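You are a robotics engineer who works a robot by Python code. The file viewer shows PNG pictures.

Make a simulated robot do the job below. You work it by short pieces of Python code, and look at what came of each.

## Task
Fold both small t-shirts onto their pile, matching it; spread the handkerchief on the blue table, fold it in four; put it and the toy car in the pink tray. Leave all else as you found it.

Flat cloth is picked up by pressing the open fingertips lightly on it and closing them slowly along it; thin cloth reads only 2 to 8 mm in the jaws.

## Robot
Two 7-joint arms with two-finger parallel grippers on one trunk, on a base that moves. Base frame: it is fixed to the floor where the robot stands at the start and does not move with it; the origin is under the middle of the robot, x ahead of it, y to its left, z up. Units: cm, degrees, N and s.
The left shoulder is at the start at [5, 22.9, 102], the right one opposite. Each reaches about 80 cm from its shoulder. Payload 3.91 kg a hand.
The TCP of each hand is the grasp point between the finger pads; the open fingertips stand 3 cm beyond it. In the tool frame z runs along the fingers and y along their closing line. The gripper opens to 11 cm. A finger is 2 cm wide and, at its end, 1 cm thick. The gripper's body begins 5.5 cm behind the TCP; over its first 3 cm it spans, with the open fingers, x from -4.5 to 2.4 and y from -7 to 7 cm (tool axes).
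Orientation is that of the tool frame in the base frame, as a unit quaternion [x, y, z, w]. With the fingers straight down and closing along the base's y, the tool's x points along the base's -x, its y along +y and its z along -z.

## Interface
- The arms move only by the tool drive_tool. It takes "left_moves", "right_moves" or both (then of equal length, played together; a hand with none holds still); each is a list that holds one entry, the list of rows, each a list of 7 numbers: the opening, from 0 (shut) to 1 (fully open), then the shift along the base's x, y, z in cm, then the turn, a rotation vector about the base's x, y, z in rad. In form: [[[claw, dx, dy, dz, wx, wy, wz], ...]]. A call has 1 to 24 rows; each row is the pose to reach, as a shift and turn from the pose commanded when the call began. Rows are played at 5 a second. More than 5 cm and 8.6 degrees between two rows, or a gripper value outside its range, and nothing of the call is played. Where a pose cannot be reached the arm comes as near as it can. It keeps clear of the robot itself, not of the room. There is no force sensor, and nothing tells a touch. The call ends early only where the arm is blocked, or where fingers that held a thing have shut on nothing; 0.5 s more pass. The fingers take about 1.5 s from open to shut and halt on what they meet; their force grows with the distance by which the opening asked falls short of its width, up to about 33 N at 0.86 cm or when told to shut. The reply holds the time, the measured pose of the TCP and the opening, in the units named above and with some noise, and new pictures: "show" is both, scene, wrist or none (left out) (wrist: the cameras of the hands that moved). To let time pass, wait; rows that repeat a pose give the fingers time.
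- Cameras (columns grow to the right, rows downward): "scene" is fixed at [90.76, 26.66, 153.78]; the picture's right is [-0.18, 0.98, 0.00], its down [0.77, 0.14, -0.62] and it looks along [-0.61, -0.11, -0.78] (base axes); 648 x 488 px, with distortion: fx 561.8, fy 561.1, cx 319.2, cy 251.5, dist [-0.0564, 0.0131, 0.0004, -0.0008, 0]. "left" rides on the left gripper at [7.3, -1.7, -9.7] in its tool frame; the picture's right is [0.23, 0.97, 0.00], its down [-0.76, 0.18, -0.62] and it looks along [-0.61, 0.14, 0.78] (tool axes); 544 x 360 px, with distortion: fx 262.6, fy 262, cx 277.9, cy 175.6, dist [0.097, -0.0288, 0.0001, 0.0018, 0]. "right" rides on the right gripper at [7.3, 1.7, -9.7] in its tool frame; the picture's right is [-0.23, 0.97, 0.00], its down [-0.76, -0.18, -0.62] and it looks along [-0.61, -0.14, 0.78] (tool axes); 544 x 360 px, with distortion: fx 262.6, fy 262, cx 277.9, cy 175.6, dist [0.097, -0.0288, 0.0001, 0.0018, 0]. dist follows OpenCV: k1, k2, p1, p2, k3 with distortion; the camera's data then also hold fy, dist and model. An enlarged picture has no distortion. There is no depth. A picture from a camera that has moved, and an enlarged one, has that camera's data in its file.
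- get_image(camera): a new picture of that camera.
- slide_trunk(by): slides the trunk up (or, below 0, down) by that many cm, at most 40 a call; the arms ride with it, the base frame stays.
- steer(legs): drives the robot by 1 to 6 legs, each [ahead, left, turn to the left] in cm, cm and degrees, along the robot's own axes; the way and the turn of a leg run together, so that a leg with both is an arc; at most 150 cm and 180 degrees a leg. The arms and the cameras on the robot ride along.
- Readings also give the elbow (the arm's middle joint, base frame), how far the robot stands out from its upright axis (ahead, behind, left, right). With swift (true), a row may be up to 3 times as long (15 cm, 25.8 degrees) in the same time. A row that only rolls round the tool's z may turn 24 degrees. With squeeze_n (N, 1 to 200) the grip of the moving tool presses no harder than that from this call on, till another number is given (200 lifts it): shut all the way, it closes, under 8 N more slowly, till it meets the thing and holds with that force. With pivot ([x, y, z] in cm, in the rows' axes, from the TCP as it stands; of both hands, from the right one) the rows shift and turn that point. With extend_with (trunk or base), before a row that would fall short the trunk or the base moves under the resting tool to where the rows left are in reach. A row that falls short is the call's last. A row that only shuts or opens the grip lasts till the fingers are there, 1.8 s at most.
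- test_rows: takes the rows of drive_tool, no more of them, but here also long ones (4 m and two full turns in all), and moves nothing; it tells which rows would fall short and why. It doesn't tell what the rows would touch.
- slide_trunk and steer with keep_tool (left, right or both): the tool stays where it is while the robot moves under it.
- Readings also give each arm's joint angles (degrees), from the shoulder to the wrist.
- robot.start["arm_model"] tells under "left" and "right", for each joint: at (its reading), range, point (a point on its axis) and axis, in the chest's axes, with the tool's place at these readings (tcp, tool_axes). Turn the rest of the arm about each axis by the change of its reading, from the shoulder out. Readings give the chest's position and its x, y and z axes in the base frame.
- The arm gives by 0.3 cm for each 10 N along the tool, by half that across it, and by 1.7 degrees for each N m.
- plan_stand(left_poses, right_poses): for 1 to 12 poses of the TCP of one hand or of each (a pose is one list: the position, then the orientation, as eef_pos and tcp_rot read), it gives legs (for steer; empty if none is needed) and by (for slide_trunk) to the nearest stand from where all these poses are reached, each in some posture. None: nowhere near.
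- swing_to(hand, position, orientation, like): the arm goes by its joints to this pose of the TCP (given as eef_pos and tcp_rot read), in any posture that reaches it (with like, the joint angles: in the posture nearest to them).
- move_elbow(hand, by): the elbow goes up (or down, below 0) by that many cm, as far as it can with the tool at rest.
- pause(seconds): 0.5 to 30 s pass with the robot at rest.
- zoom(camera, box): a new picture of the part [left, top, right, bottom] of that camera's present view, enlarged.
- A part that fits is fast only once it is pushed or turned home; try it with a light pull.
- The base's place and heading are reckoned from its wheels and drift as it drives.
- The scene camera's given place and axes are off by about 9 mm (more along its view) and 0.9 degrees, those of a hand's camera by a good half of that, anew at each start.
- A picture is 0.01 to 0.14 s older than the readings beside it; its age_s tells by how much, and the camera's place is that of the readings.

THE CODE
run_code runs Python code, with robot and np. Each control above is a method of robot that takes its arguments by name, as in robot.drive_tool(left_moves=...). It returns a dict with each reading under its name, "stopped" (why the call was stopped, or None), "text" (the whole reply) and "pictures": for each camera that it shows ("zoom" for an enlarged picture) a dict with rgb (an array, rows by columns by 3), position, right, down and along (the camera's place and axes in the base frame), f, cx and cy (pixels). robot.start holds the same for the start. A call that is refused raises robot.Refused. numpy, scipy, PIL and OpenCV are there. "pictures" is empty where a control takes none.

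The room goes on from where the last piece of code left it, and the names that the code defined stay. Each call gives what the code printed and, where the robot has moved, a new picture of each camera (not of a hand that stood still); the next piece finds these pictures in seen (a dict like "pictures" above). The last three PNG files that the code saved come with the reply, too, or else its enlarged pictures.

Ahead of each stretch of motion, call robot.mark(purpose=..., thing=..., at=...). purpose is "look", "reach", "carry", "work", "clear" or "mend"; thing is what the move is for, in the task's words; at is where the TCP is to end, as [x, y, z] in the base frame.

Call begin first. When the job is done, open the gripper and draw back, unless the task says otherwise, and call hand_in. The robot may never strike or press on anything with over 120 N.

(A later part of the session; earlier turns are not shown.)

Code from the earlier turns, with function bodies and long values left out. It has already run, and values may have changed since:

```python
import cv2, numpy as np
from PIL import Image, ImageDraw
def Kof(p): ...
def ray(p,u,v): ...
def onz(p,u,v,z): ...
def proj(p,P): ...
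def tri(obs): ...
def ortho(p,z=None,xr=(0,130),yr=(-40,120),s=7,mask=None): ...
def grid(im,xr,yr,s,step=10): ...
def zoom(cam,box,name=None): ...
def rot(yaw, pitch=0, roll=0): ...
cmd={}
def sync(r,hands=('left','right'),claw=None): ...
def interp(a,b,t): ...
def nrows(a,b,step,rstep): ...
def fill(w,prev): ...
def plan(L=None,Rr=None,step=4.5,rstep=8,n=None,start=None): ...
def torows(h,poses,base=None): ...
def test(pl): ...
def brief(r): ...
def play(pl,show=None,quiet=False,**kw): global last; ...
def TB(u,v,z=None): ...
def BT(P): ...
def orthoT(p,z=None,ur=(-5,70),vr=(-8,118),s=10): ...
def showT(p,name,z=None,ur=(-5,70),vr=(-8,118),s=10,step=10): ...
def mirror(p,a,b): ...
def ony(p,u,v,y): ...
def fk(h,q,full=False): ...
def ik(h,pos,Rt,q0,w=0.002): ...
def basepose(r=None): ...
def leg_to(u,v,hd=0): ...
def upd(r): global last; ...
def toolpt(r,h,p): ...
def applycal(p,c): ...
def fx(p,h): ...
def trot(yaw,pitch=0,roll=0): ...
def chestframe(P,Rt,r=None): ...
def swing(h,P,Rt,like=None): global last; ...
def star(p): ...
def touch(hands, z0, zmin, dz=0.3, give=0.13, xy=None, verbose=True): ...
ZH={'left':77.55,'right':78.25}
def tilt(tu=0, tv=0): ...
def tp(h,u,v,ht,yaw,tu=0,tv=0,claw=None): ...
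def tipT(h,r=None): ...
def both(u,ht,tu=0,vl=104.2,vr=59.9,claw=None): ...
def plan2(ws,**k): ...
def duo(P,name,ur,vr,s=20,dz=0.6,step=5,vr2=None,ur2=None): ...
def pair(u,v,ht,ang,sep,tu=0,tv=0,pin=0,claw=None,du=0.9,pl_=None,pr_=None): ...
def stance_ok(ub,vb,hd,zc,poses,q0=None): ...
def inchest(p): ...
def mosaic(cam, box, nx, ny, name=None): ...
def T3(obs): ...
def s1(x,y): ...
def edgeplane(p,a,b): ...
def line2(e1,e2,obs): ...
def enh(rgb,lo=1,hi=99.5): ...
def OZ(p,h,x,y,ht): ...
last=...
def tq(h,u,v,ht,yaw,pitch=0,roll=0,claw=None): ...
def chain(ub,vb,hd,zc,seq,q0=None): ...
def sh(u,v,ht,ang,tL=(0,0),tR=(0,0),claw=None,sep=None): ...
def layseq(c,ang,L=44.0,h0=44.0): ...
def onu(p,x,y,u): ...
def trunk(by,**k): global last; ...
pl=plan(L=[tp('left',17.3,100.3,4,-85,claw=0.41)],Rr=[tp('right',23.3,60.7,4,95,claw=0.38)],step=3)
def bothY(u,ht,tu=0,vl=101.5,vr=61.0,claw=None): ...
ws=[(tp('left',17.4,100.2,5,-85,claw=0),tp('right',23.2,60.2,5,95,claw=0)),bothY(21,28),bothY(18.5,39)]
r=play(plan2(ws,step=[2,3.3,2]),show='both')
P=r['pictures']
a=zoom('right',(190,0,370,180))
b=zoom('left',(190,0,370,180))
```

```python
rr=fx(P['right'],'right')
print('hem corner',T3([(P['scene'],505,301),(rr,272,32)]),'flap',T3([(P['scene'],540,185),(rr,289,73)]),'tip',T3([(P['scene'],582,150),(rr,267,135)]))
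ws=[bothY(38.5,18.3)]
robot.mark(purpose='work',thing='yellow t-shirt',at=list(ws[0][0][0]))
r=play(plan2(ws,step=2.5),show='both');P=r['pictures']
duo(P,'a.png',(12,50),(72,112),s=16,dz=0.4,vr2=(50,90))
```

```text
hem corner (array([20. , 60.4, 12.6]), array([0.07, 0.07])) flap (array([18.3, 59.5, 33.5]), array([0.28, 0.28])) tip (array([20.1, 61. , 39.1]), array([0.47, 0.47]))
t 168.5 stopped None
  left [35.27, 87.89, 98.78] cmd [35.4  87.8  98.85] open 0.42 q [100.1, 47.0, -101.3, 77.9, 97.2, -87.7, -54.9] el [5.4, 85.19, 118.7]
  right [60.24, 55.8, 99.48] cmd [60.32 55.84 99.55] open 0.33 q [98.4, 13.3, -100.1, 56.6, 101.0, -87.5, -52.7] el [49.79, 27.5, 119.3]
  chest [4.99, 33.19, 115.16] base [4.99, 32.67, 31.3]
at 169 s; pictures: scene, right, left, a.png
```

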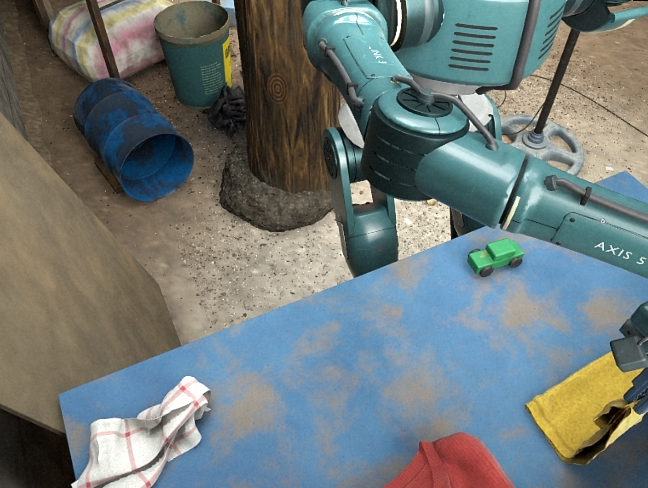

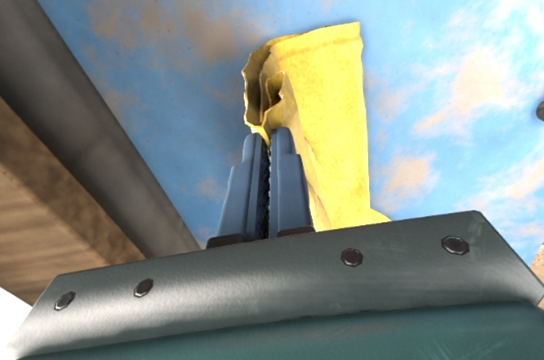

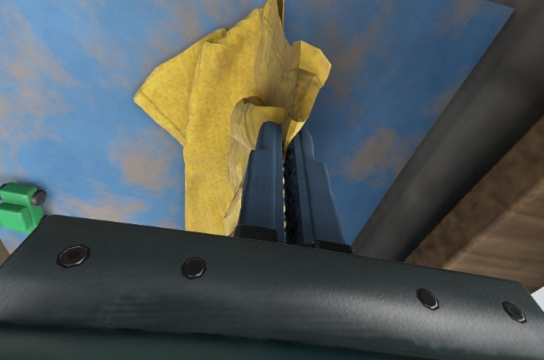

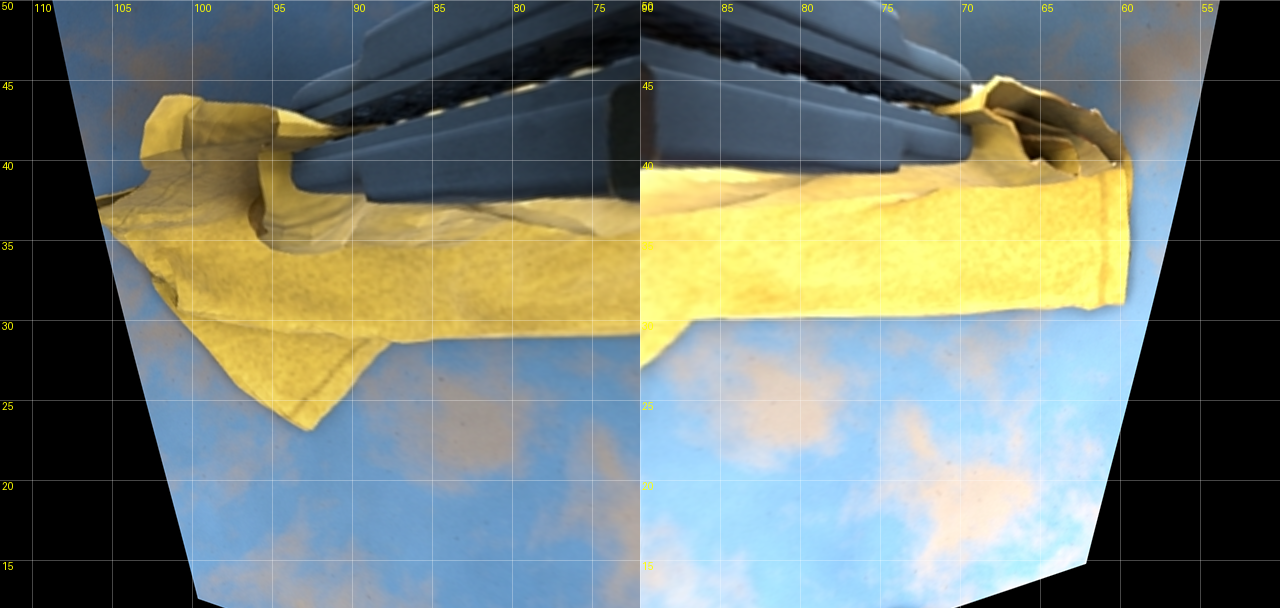

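```python
def bY(uL,uR,ht,tu=0,claw=None,vl=101.5,vr=61.0): return (tp('left',uL,vl,ht,-88,tu,0,claw),tp('right',uR,vr,ht,92,tu,0,claw))
ws=[bY(20.8,23,3.2,28),bY(18.6,20.8,1.3,30)]
pl=plan2(ws,step=[2.5,1.5]);r=test(pl)
robot.mark(purpose='work',thing='yellow t-shirt',at=list(ws[-1][0][0]))
r=play(pl,show='both');P=r['pictures']
showT(P['scene'],'a.png',ur=(5,50),vr=(50,112),s=14,step=5)
showT(fx(P['left'],'left'),'b.png',z=78.6,ur=(10,50),vr=(80,112),s=20,step=5)
```

```text
every row is in reach
t 173.2 stopped None
  left [18.0, 75.27, 81.5] cmd [18.11 75.19 81.45] open 0.42 q [77.0, 77.6, -121.5, 137.8, 19.0, -60.3, 2.7] el [-11.4, 85.01, 112.0]
  right [43.64, 43.8, 82.16] cmd [43.75 43.76 82.15] open 0.33 q [85.4, 33.9, -121.6, 126.4, 33.0, -71.1, 14.3] el [52.1, 16.39, 111.72]
  chest [5.02, 33.22, 114.91] base [5.0, 32.67, 31.3]
at 173 s; pictures: scene, right, left, a.png, b.png
```

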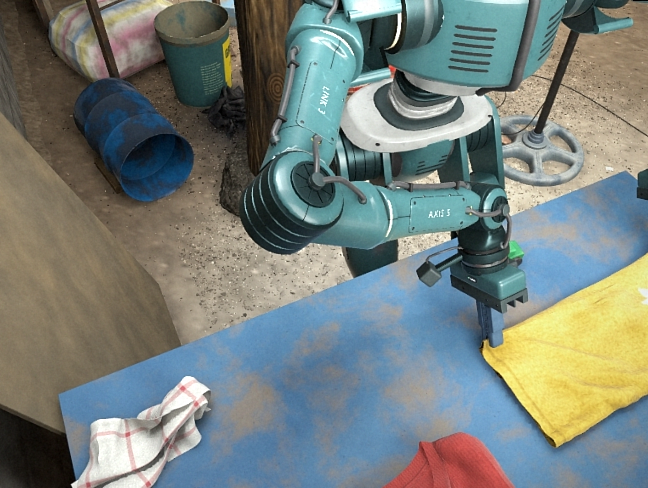

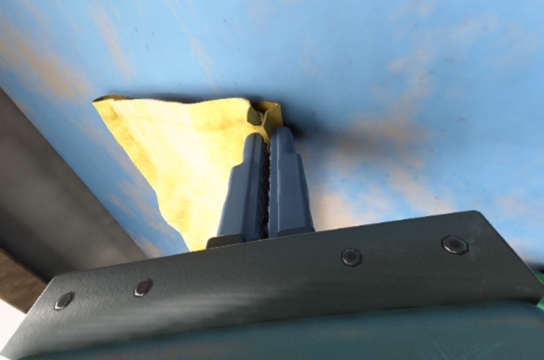

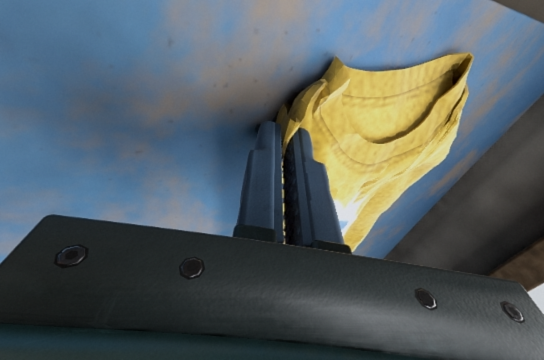

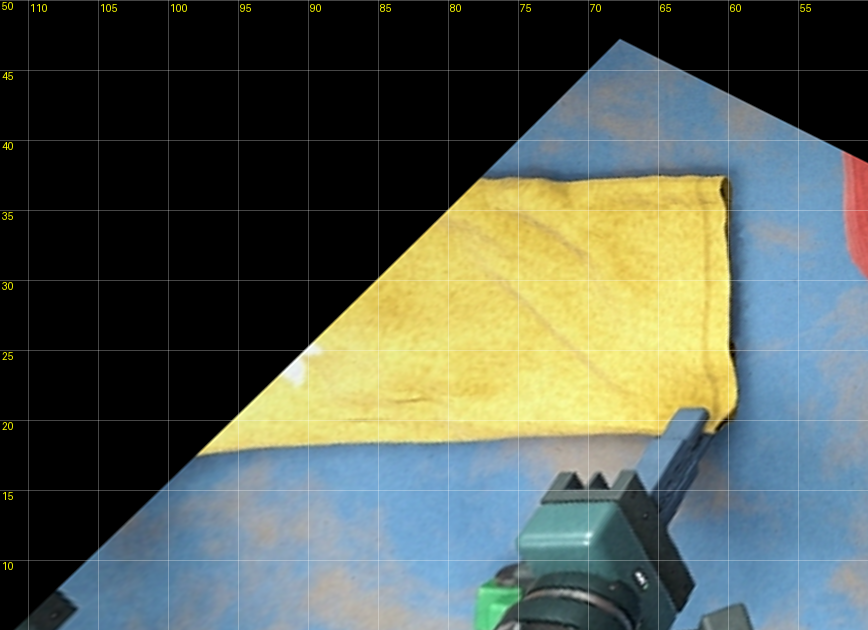

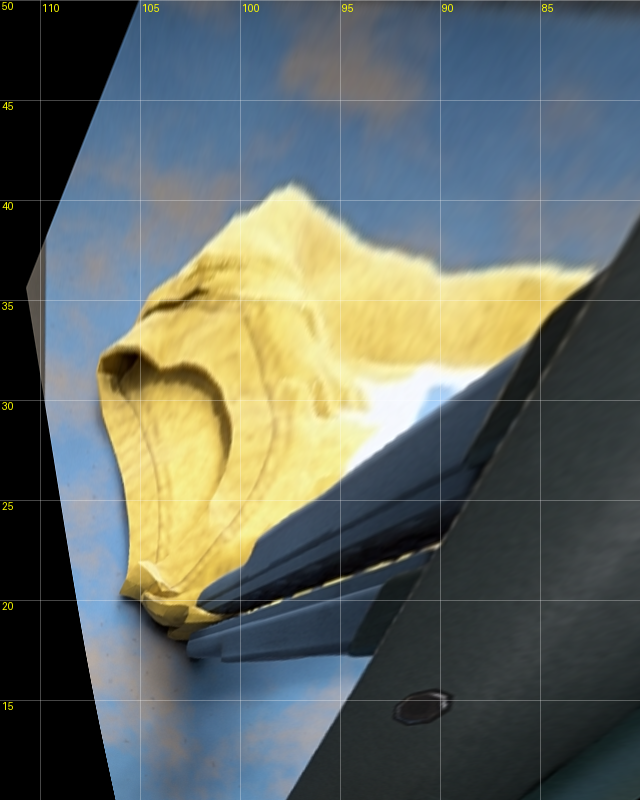

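```python
robot.mark(purpose='work',thing='yellow t-shirt',at=list(bY(17,19,1.3,30)[0][0]))
r=play(plan2([bY(17.1,19.0,1.3,30)],step=1),quiet=True)
ws=[bY(17,18.9,1.5,30,claw=0.2),bY(15.7,17.6,5,23,claw=0.3),(tp('left',23,104,18,-90,claw=0.45),tp('right',25,59,18,90,claw=0.45))]
robot.mark(purpose='clear',thing='yellow t-shirt',at=list(ws[-1][0][0]))
r=play(plan2(ws,step=[2,2,4]),show='both');P=r['pictures']
showT(P['scene'],'b.png',ur=(5,50),vr=(50,112),s=14,step=5)
duo(P,'a.png',(8,45),(74,112),s=18,dz=1.0,vr2=(52,90))
YA=mosaic('left',(190,20,420,200),2,2,'c.png')
```

```text
t 176.2 stopped None
  left [21.31, 80.76, 98.61] cmd [21.41 80.68 98.55] open 4.99 q [104.0, 72.7, -101.3, 117.7, 94.8, -89.8, -40.7] el [-8.41, 85.79, 117.5]
  right [49.48, 45.48, 99.23] cmd [49.54 45.5  99.25] open 4.99 q [104.9, 35.3, -103.1, 103.8, 100.8, -82.8, -28.4] el [51.6, 15.59, 121.48]
  chest [5.02, 33.2, 115.17] base [5.0, 32.67, 31.3]
at 176 s; pictures: scene, right, left, b.png, a.png, c.png
```

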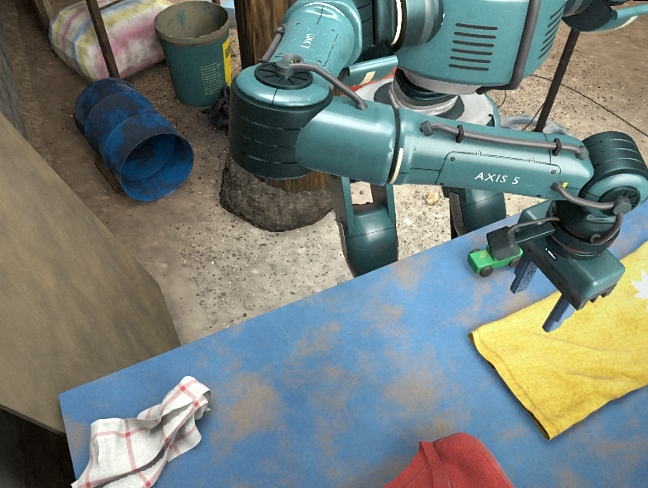

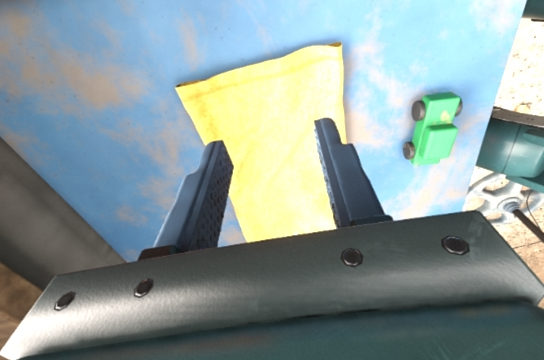

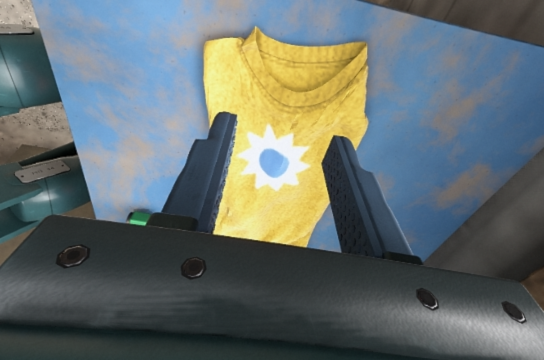

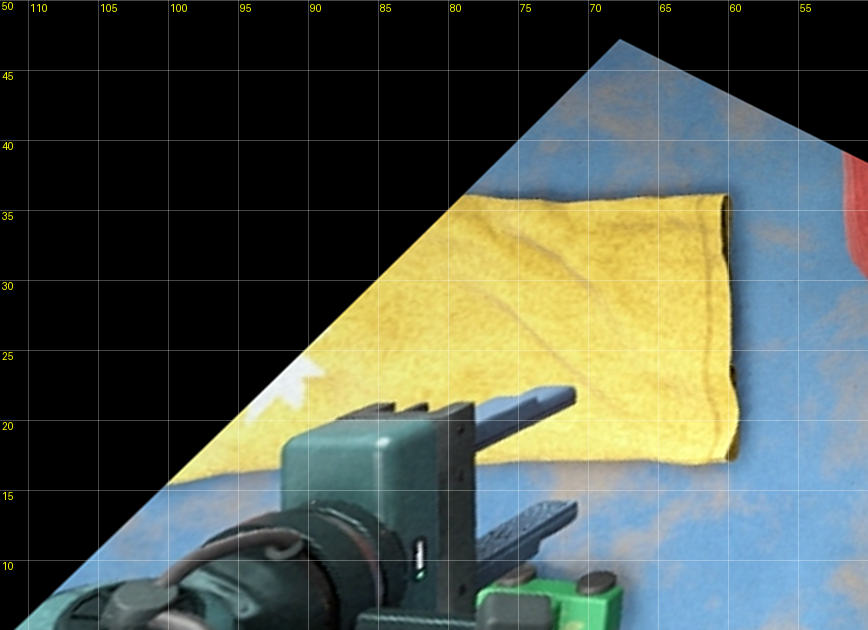

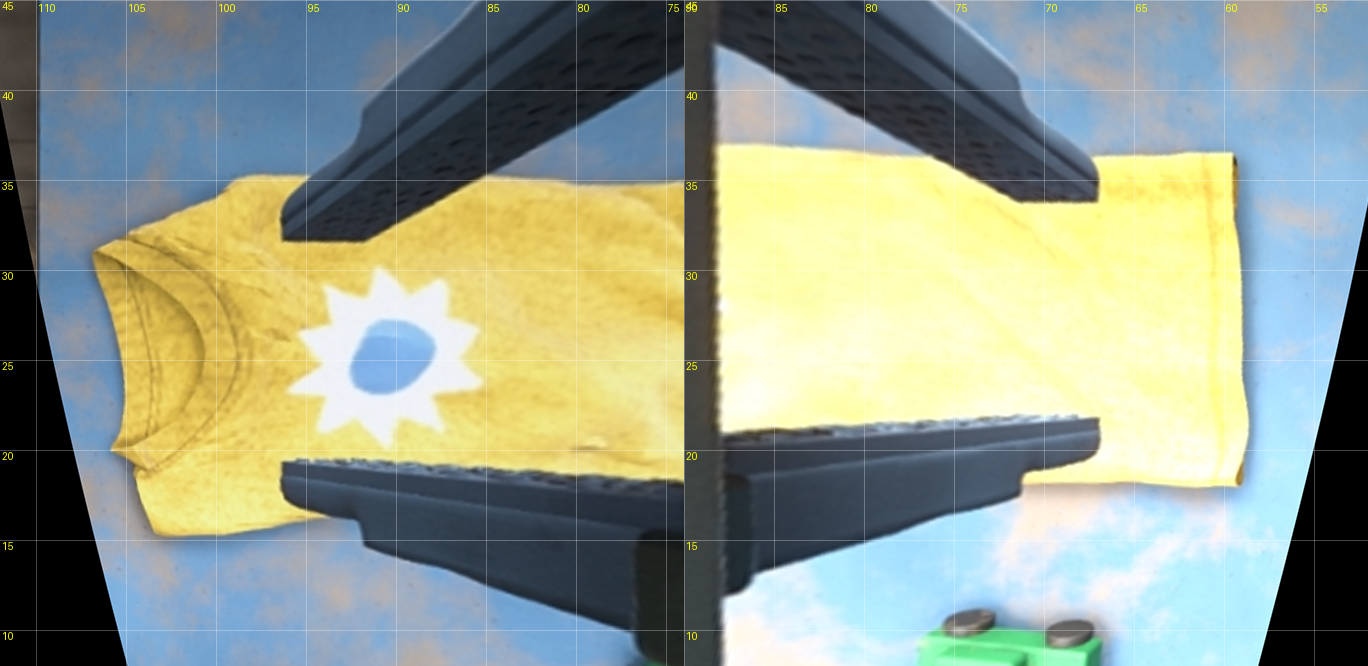

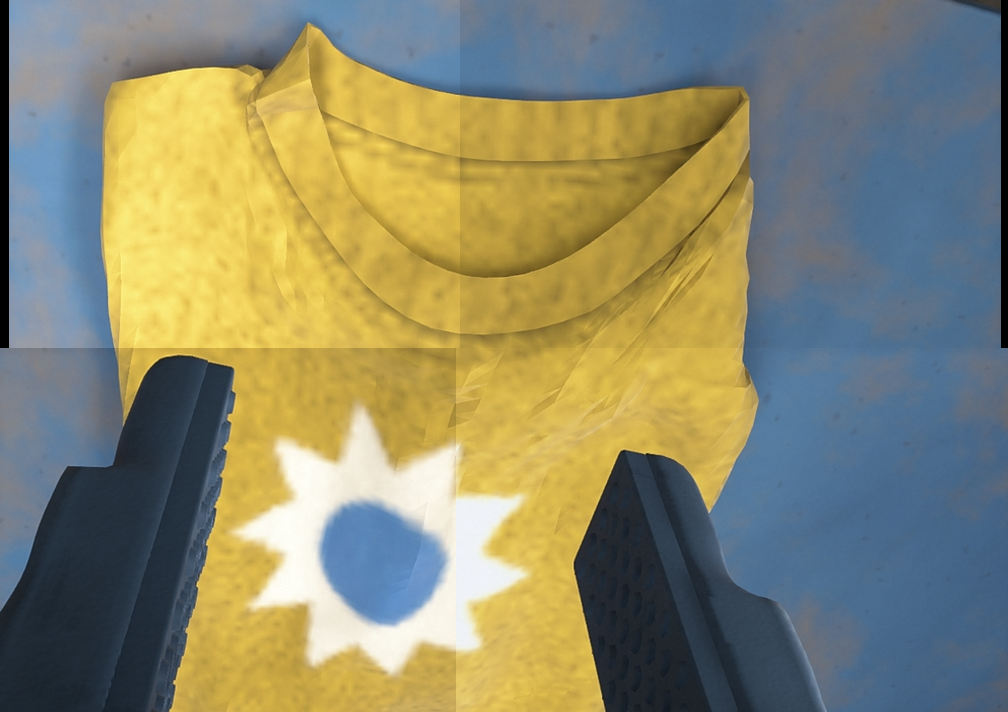

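```python
wl=[tp('left',32.5,89,13,-160,claw=0.45),tp('left',33.4,82,6,-180,claw=0.45)]
wr=[tp('right',19,75,13,20,claw=0.45),tp('right',19.2,82,6,0,claw=0.45)]
pl=plan(L=wl,Rr=wr,step=[4,3]);r=test(pl)
if 'every row' in r['text']:
    robot.mark(purpose='reach',thing='yellow t-shirt',at=list(wl[-1][0]))
    r=play(pl,show='both');P=r['pictures']
    duo(P,'a.png',(10,44),(62,104),s=16,dz=0.8)
```

```text
every row is in reach
t 179.5 stopped None
  left [42.64, 69.12, 86.52] cmd [42.77 69.03 86.55] open 4.99 q [87.1, 25.8, -103.2, 83.1, 89.1, -75.4, -117.3] el [15.8, 80.29, 113.2]
  right [31.21, 60.62, 87.16] cmd [31.3  60.67 87.25] open 4.99 q [95.3, -5.3, -111.7, 88.8, 96.2, -67.9, 87.1] el [44.91, 36.2, 117.19]
  chest [5.0, 33.23, 115.11] base [5.0, 32.67, 31.3]
at 179 s; pictures: scene, right, left, a.png
```

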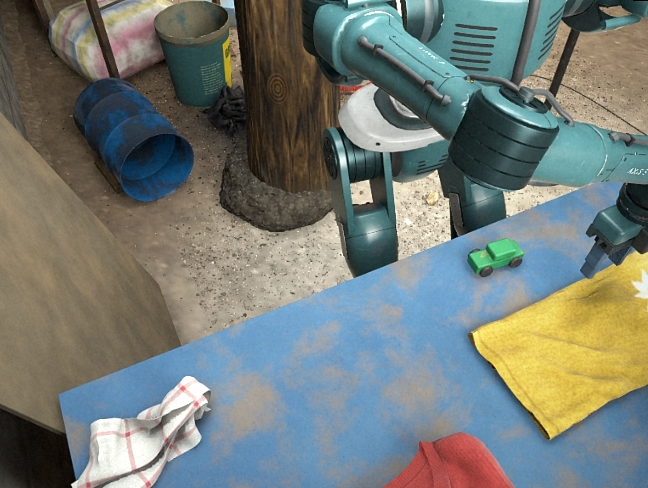

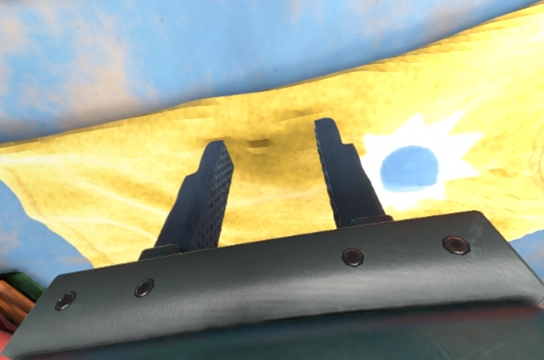

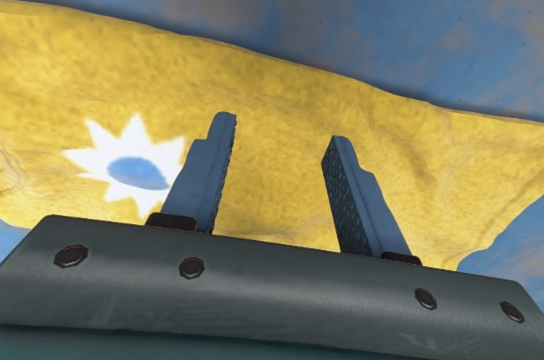

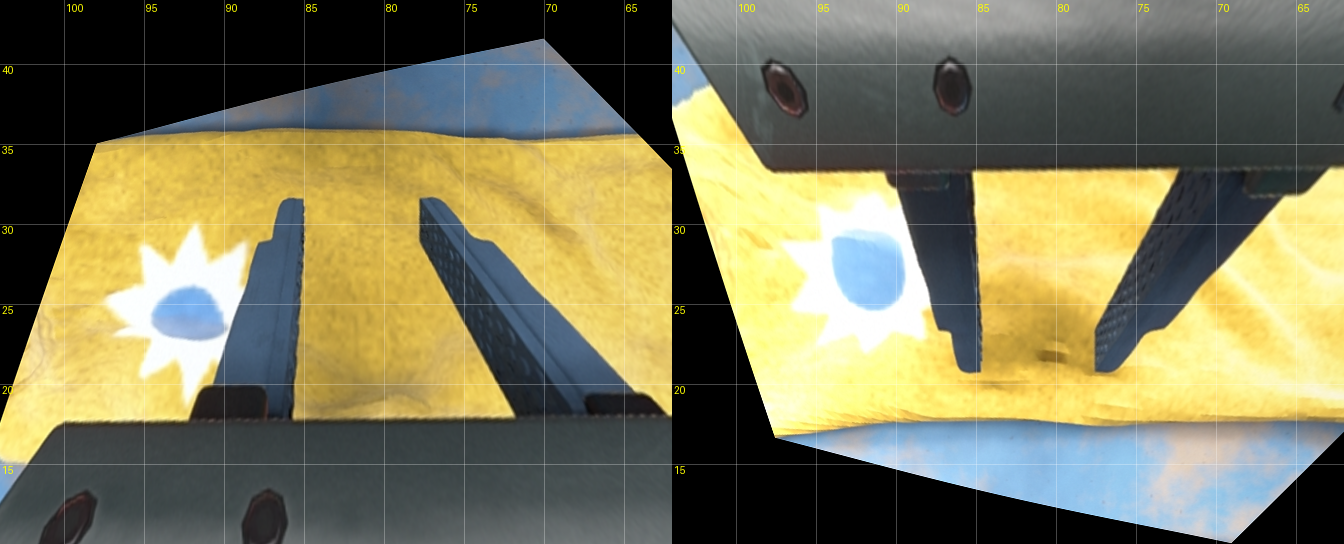

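```python
robot.mark(purpose='reach',thing='yellow t-shirt',at=list(TB(34,82.3,80.6)))
r=touch(['left','right'],{'left':80.6,'right':81.3},{'left':79.9,'right':80.5},dz=0.25,give=0.15,xy={'left':TB(34,82.3),'right':TB(19.5,82.1)})
robot.mark(purpose='work',thing='yellow t-shirt',at=list(cmd['left'][0]))
r=play(plan(L=[(None,None,0)],Rr=[(None,None,0)],n=[4]),show='both')
a=zoom('right',(190,70,370,190));b=zoom('left',(190,70,370,190))
Image.fromarray(np.hstack([a['rgb'],b['rgb']])).save('a.png')
```

```text
left cmd 80.6 give 0.22
right cmd 81.3 give 0.16
t 187.8 stopped None
  left [43.03, 69.72, 80.83] cmd [43.08 69.63 80.6 ] open 0.62 q [80.7, 23.5, -104.5, 76.8, 85.6, -70.4, -120.2] el [16.42, 79.29, 109.98]
  right [31.37, 60.96, 81.46] cmd [31.48 60.93 81.3 ] open 0.55 q [89.0, -8.0, -116.8, 83.5, 91.8, -63.6, 86.4] el [44.01, 37.2, 113.8]
  chest [4.96, 33.17, 115.23] base [5.0, 32.67, 31.3]
at 188 s; pictures: scene, right, left, a.png
```

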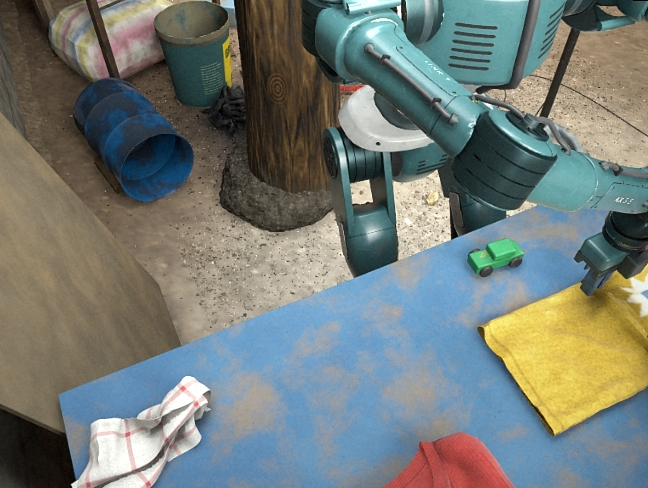

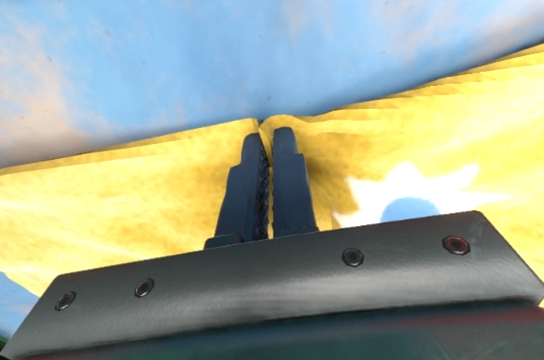

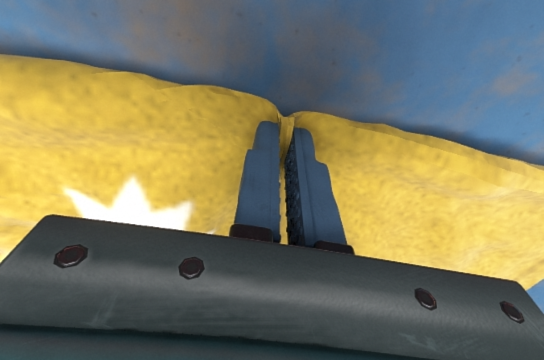

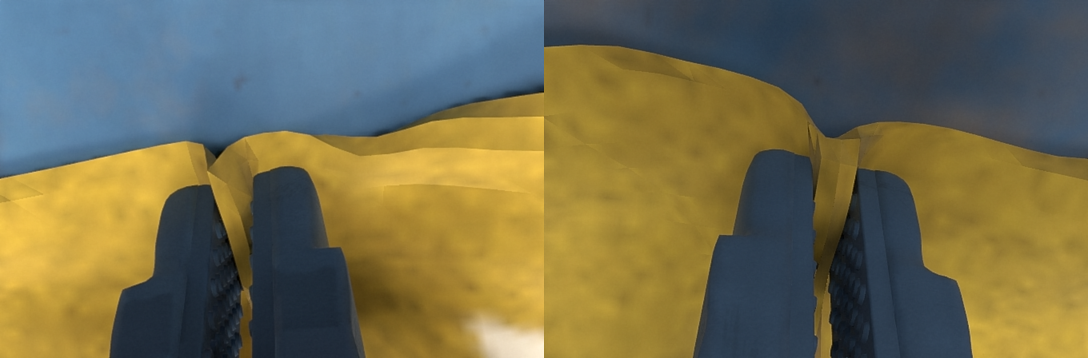

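```python
SY=15.6
ws=[pair(26.3,82.2,4,1,15.4),pair(26.3,82.2,24,1,15.5,pin=5)]+[pair(26.3-1*t,82.2-12*t,24+11*t,1+86*t,SY,pin=5+3*t) for t in np.linspace(0,1,13)[1:]]
pl=plan2(ws,step=[2,3.5]+[4]*12)
r=robot.test_rows(**{h+'_moves':[torows(h,pl[h])] for h in pl});print(r['text'])
if 'every row' in r['text']:
    robot.mark(purpose='work',thing='yellow t-shirt',at=list(ws[-1][0][0]))
    r=play(pl,show='both')
    a=zoom('right',(170,0,370,190));b=zoom('left',(170,0,370,190))
    Image.fromarray(np.hstack([a['rgb'],b['rgb']])).save('a.png')
    c=zoom('scene',(480,130,648,380),'b.png')
```

```text
every row is in reach
t 196.3 stopped None
  left [38.56, 61.7, 115.5] cmd [ 38.69  61.61 115.52] open 0.45 q [119.3, 28.1, -93.7, 92.7, 119.6, -91.5, -22.1] el [11.9, 79.18, 128.9]
  right [48.27, 48.36, 116.15] cmd [ 48.4   48.37 116.22] open 0.34 q [109.6, 30.4, -80.5, 90.5, 111.6, -101.3, -26.4] el [50.71, 17.79, 124.8]
  chest [4.99, 33.24, 115.15] base [5.0, 32.67, 31.3]
at 197 s; pictures: scene, right, left, a.png, b.png
```

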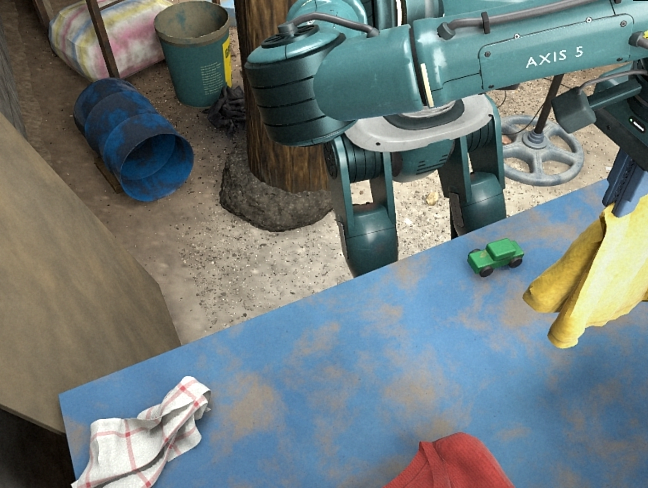

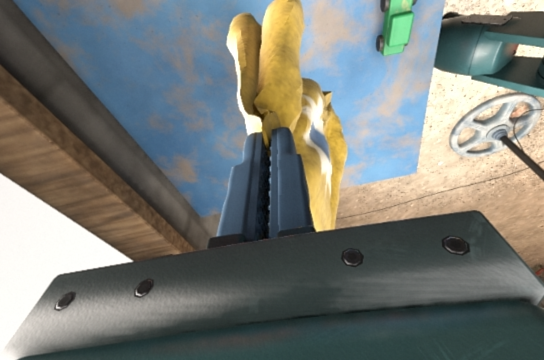

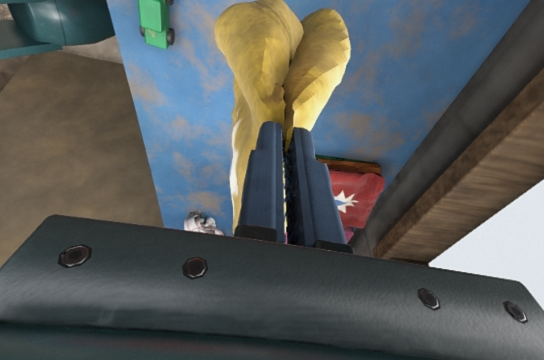

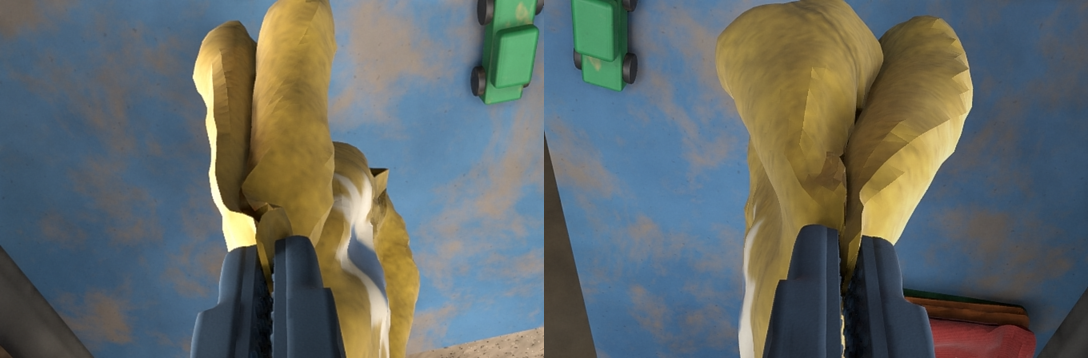

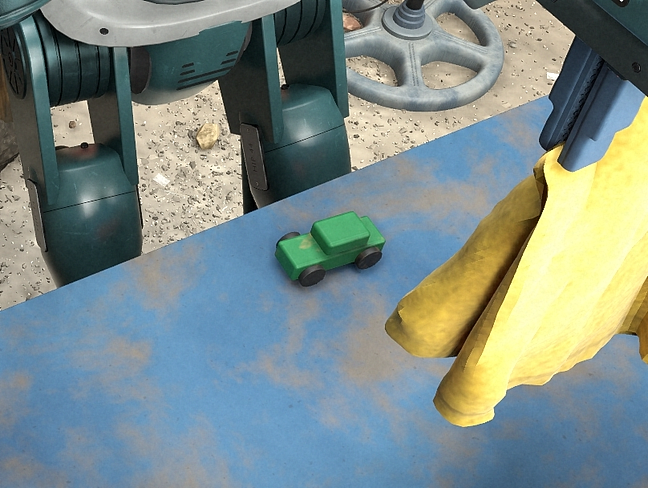

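```python
robot.mark(purpose='carry',thing='yellow t-shirt',at=list(TB(30,46,113)))
r=robot.steer(legs=[leg_to(-13,56,-3)]);upd(r);print(tipT('left'),tipT('right'))
ws=[pair(30,38.5,32,93.5,SY,pl_=10,pr_=4)]
pl=plan2(ws+[pair(52.6,39.8,8.5,93.5,SY,tu=15,pl_=19,pr_=0)],step=2.5);r=test(pl)
r=play(plan2(ws,step=2.5),show='both');P=r['pictures']
duo(P,'a.png',(20,62),(18,58),s=16,dz=6.2)
```

```text
t 199.4 stopped None
  left [53.11, 50.75, 115.5] cmd [ 53.11  50.75 115.5 ] open 0.45 q [119.2, 28.1, -93.7, 92.6, 119.6, -91.5, -22.2] el [25.92, 67.31, 128.9]
  right [63.25, 37.71, 116.18] cmd [ 63.25  37.71 116.18] open 0.34 q [109.6, 30.4, -80.5, 90.5, 111.6, -101.4, -26.4] el [66.59, 7.22, 124.81]
  chest [20.46, 21.15, 115.18] base [20.48, 21.49, 33.1]
  base in table frame [-12.6  56.7] -3.0
[30.96 60.73 34.98] [31.51 45.05 34.96]
every row is in reach
t 202.0 stopped None
  left [60.39, 38.25, 112.43] cmd [ 60.35  38.29 112.5 ] open 0.45 q [116.2, 6.3, -94.0, 81.5, 117.5, -82.9, -8.8] el [34.82, 59.51, 128.69]
  right [71.53, 26.29, 113.21] cmd [ 71.49  26.24 113.24] open 0.34 q [106.3, 48.9, -81.3, 95.1, 106.4, -106.9, -46.2] el [66.79, -2.41, 121.6]
  chest [20.53, 21.13, 115.17] base [20.5, 21.47, 33.1]
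at 202 s; pictures: scene, right, left, a.png
```

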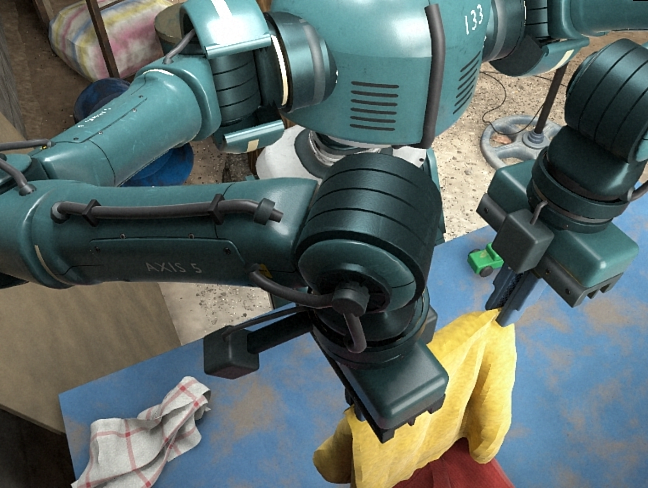

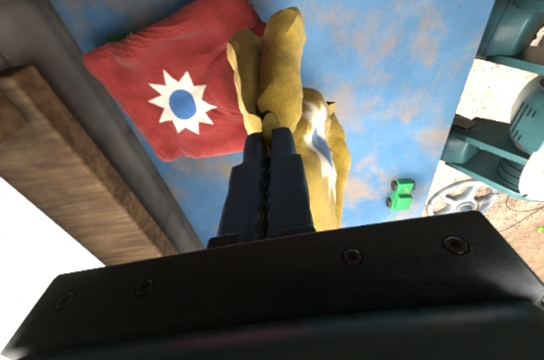

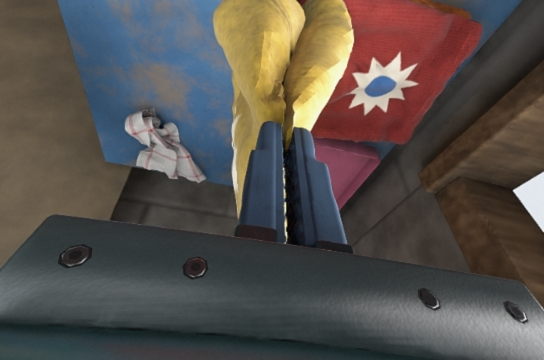

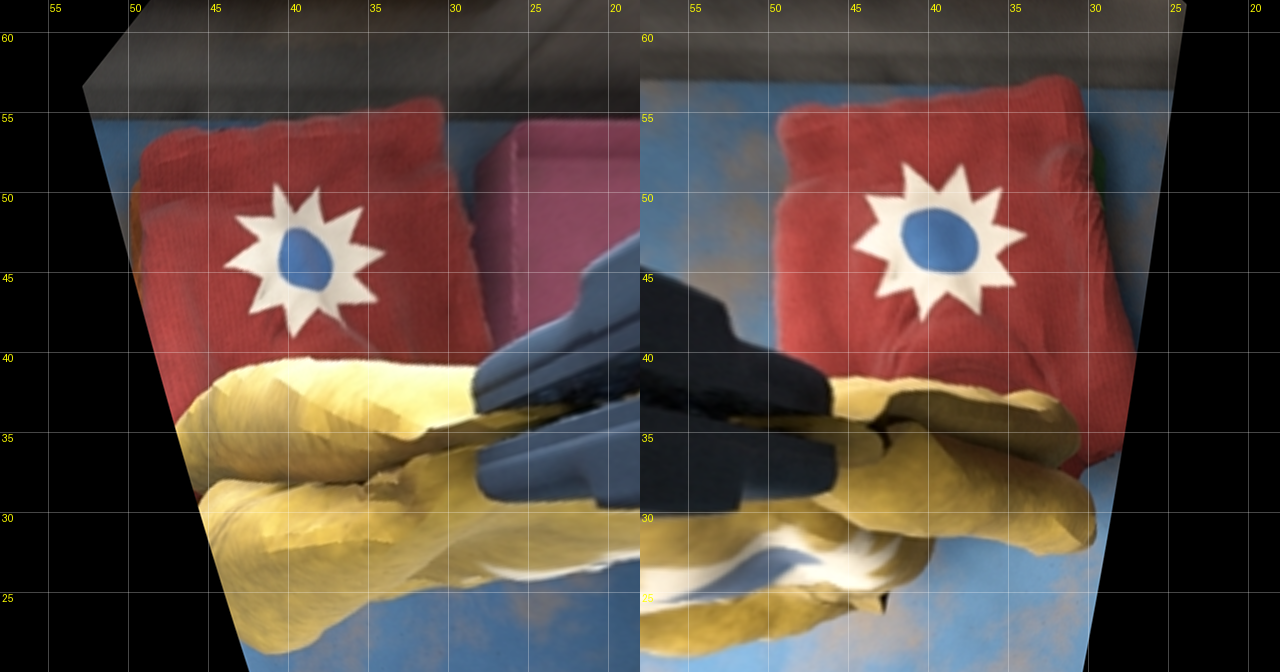

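```python
ws=[pair(30,38.3,26.4,93.5,SY,pl_=10,pr_=4),pair(41,39,16.8,93.5,SY,tu=4,pl_=13,pr_=2),pair(49.6,39.5,9.4,93.5,SY,tu=12,pl_=18,pr_=0),pair(51.9,39.6,7.7,93.5,SY,tu=15,pl_=19,pr_=0)]
pl=plan2(ws,step=[2,2.3,2.3,1.5]);r=test(pl)
robot.mark(purpose='carry',thing='yellow t-shirt',at=list(ws[-1][0][0]))
r=play(pl,show='both');P=r['pictures'];print(tipT('left'),tipT('right'))
zs=zoom('scene',(360,390,520,488),'b.png')
```

```text
every row is in reach
t 209.5 stopped None
  left [76.56, 51.92, 87.94] cmd [76.5  51.98 87.97] open 0.45 q [85.0, -2.3, -105.0, 41.7, 99.5, -51.6, -40.8] el [39.71, 57.19, 111.9]
  right [87.74, 39.78, 88.82] cmd [87.77 39.74 88.85] open 0.33 q [82.1, 22.7, -90.1, 49.2, 80.2, -69.1, -68.3] el [67.11, 12.1, 111.01]
  chest [20.52, 21.14, 115.1] base [20.5, 21.47, 33.1]
[51.44 47.3   7.67] [53.27 31.87  7.67]
at 210 s; pictures: scene, right, left, b.png
```

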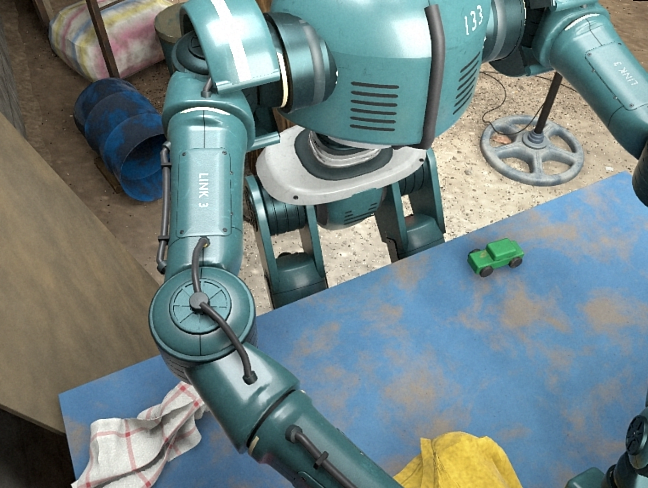

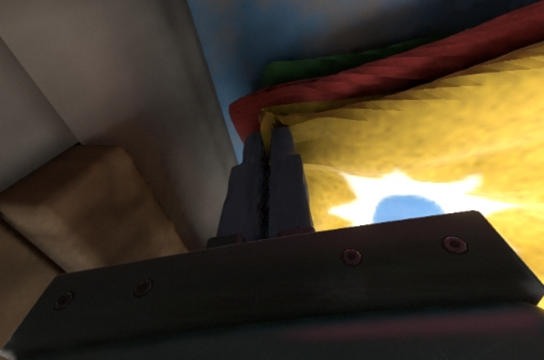

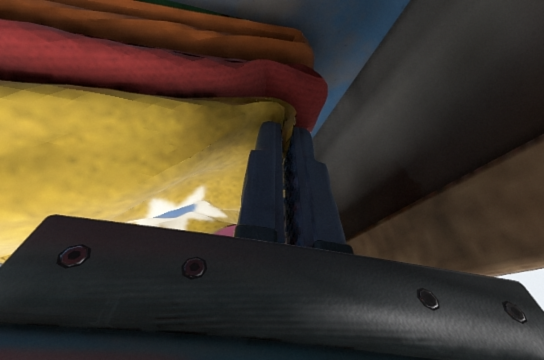

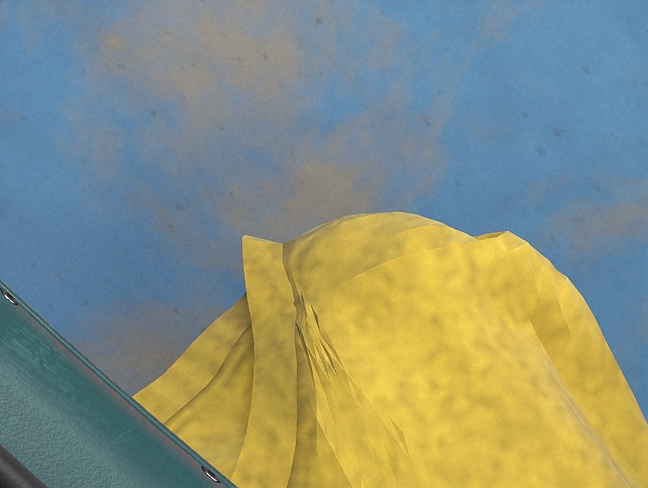

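```python
k=dict(tu=15,pl_=19,pr_=0)
ws=[pair(52.2,39.6,8.0,93.5,SY,claw=0.2,**k),pair(52.5,39.6,12.5,93.5,SY+0.5,claw=0.25,**k)]
ws.append((tp('left',40,55,27,-88,5,-5,0.9),tp('right',40,23,27,90,5,0,0.9)))
robot.mark(purpose='clear',thing='yellow t-shirt',at=list(ws[-1][0][0]))
r=play(plan2(ws,step=[2,2,4]),show='both');P=r['pictures']
duo(P,'a.png',(20,62),(18,58),s=16,dz=8)
a=zoom('left',(170,40,410,215));b=zoom('right',(140,50,380,230))
Image.fromarray(np.hstack([a['rgb'],b['rgb']])).save('b.png')
```

```text
t 212.2 stopped None
  left [63.61, 51.11, 107.57] cmd [ 63.65  51.16 107.53] open 9.91 q [111.9, 13.0, -102.5, 74.4, 110.3, -81.9, -25.8] el [33.39, 62.9, 126.2]
  right [82.64, 25.08, 108.31] cmd [ 82.66  25.1  108.24] open 9.88 q [102.5, 47.8, -87.1, 79.0, 93.4, -98.9, -61.1] el [67.21, -1.59, 119.99]
  chest [20.52, 21.13, 115.11] base [20.5, 21.47, 33.1]
at 212 s; pictures: scene, right, left, a.png, b.png
```

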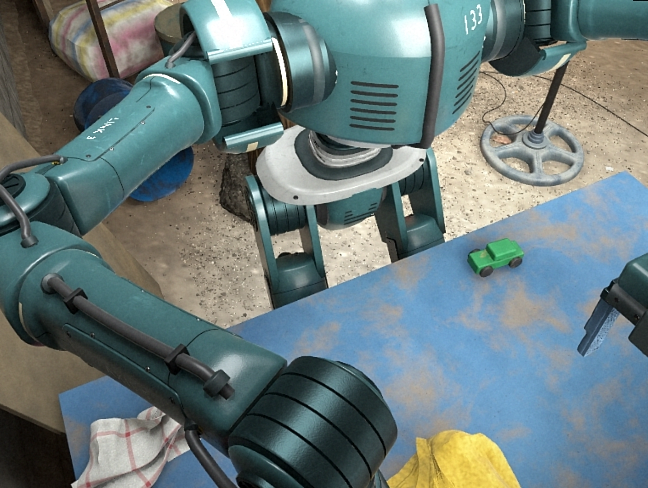

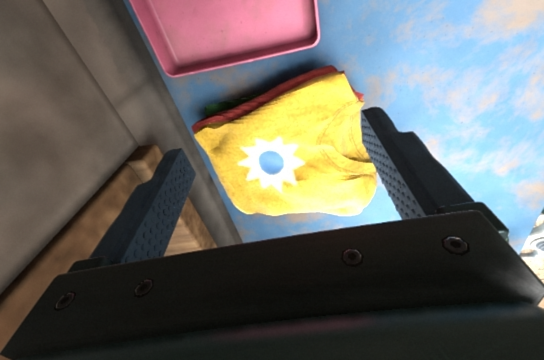

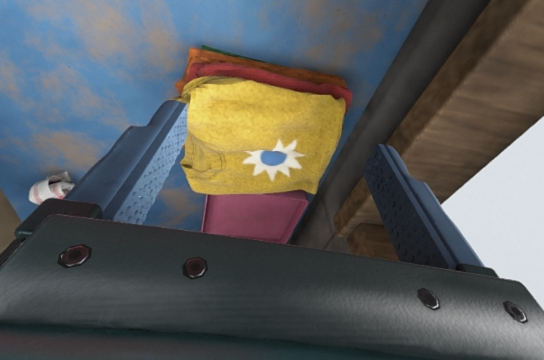

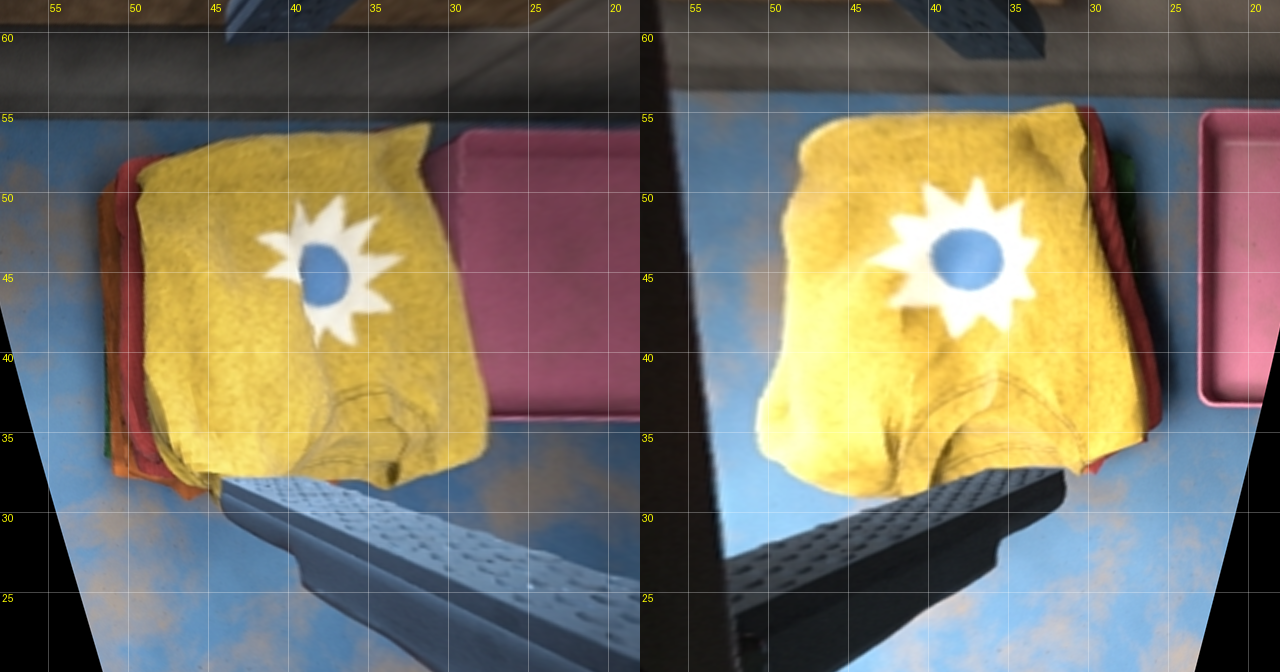

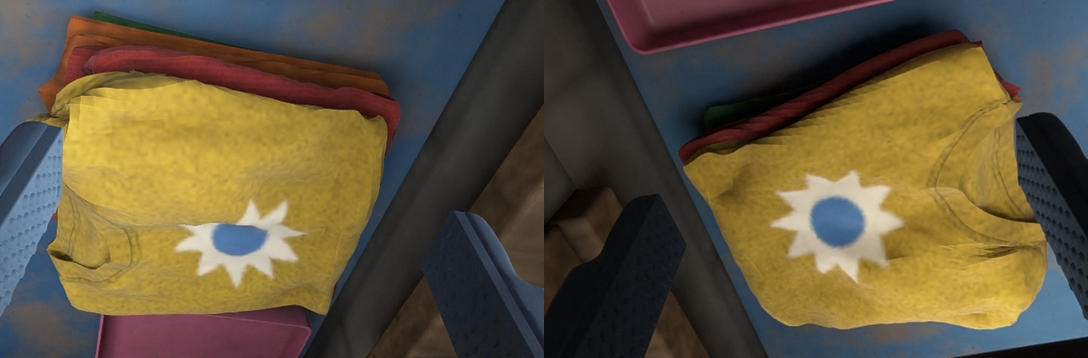

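```python
robot.mark(purpose='reach',thing='handkerchief',at=list(TB(7,14,100)))
r=robot.steer(legs=[leg_to(-27,57.5,-3)]);upd(r);print(tipT('left'),tipT('right'))
pl=plan(Rr=[tp('right',7,14,20,10,0,-5,0.45)],step=4);r=test(pl)
r=play(pl,show='both');P=r['pictures']
K1=mosaic('right',(130,10,420,230),3,2,'a.png')
showT(fx(K1,'right'),'b.png',z=ZH['right']+1,ur=(0,32),vr=(-6,28),s=26,step=5)
```

```text
t 213.8 stopped None
  left [51.69, 43.33, 107.56] cmd [ 51.69  43.33 107.56] open 9.91 q [111.8, 12.7, -102.5, 74.0, 110.5, -82.1, -26.0] el [21.51, 54.99, 126.1]
  right [70.74, 17.35, 108.31] cmd [ 70.74  17.35 108.31] open 9.88 q [102.5, 47.7, -87.2, 78.8, 93.4, -98.9, -61.2] el [55.38, -9.2, 120.01]
  chest [8.56, 13.33, 115.13] base [8.6, 13.14, 33.2]
  base in table frame [-27.1  57. ] -2.9
[25.72 55.71 27.03] [25.82 23.76 27.07]
every row is in reach
t 216.8 stopped None
  left [51.68, 43.31, 107.52] cmd [ 51.69  43.33 107.56] open 9.91 q [111.8, 12.7, -102.6, 74.0, 110.5, -82.1, -26.0] el [21.51, 54.99, 126.1]
  right [61.39, -1.29, 101.18] cmd [ 61.35  -1.25 101.24] open 5.01 q [96.1, 84.4, -86.8, 116.3, 90.0, -100.4, 18.7] el [46.2, -26.11, 115.8]
  chest [8.55, 13.32, 115.13] base [8.56, 13.11, 33.2]
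at 217 s; pictures: scene, right, left, a.png, b.png
```

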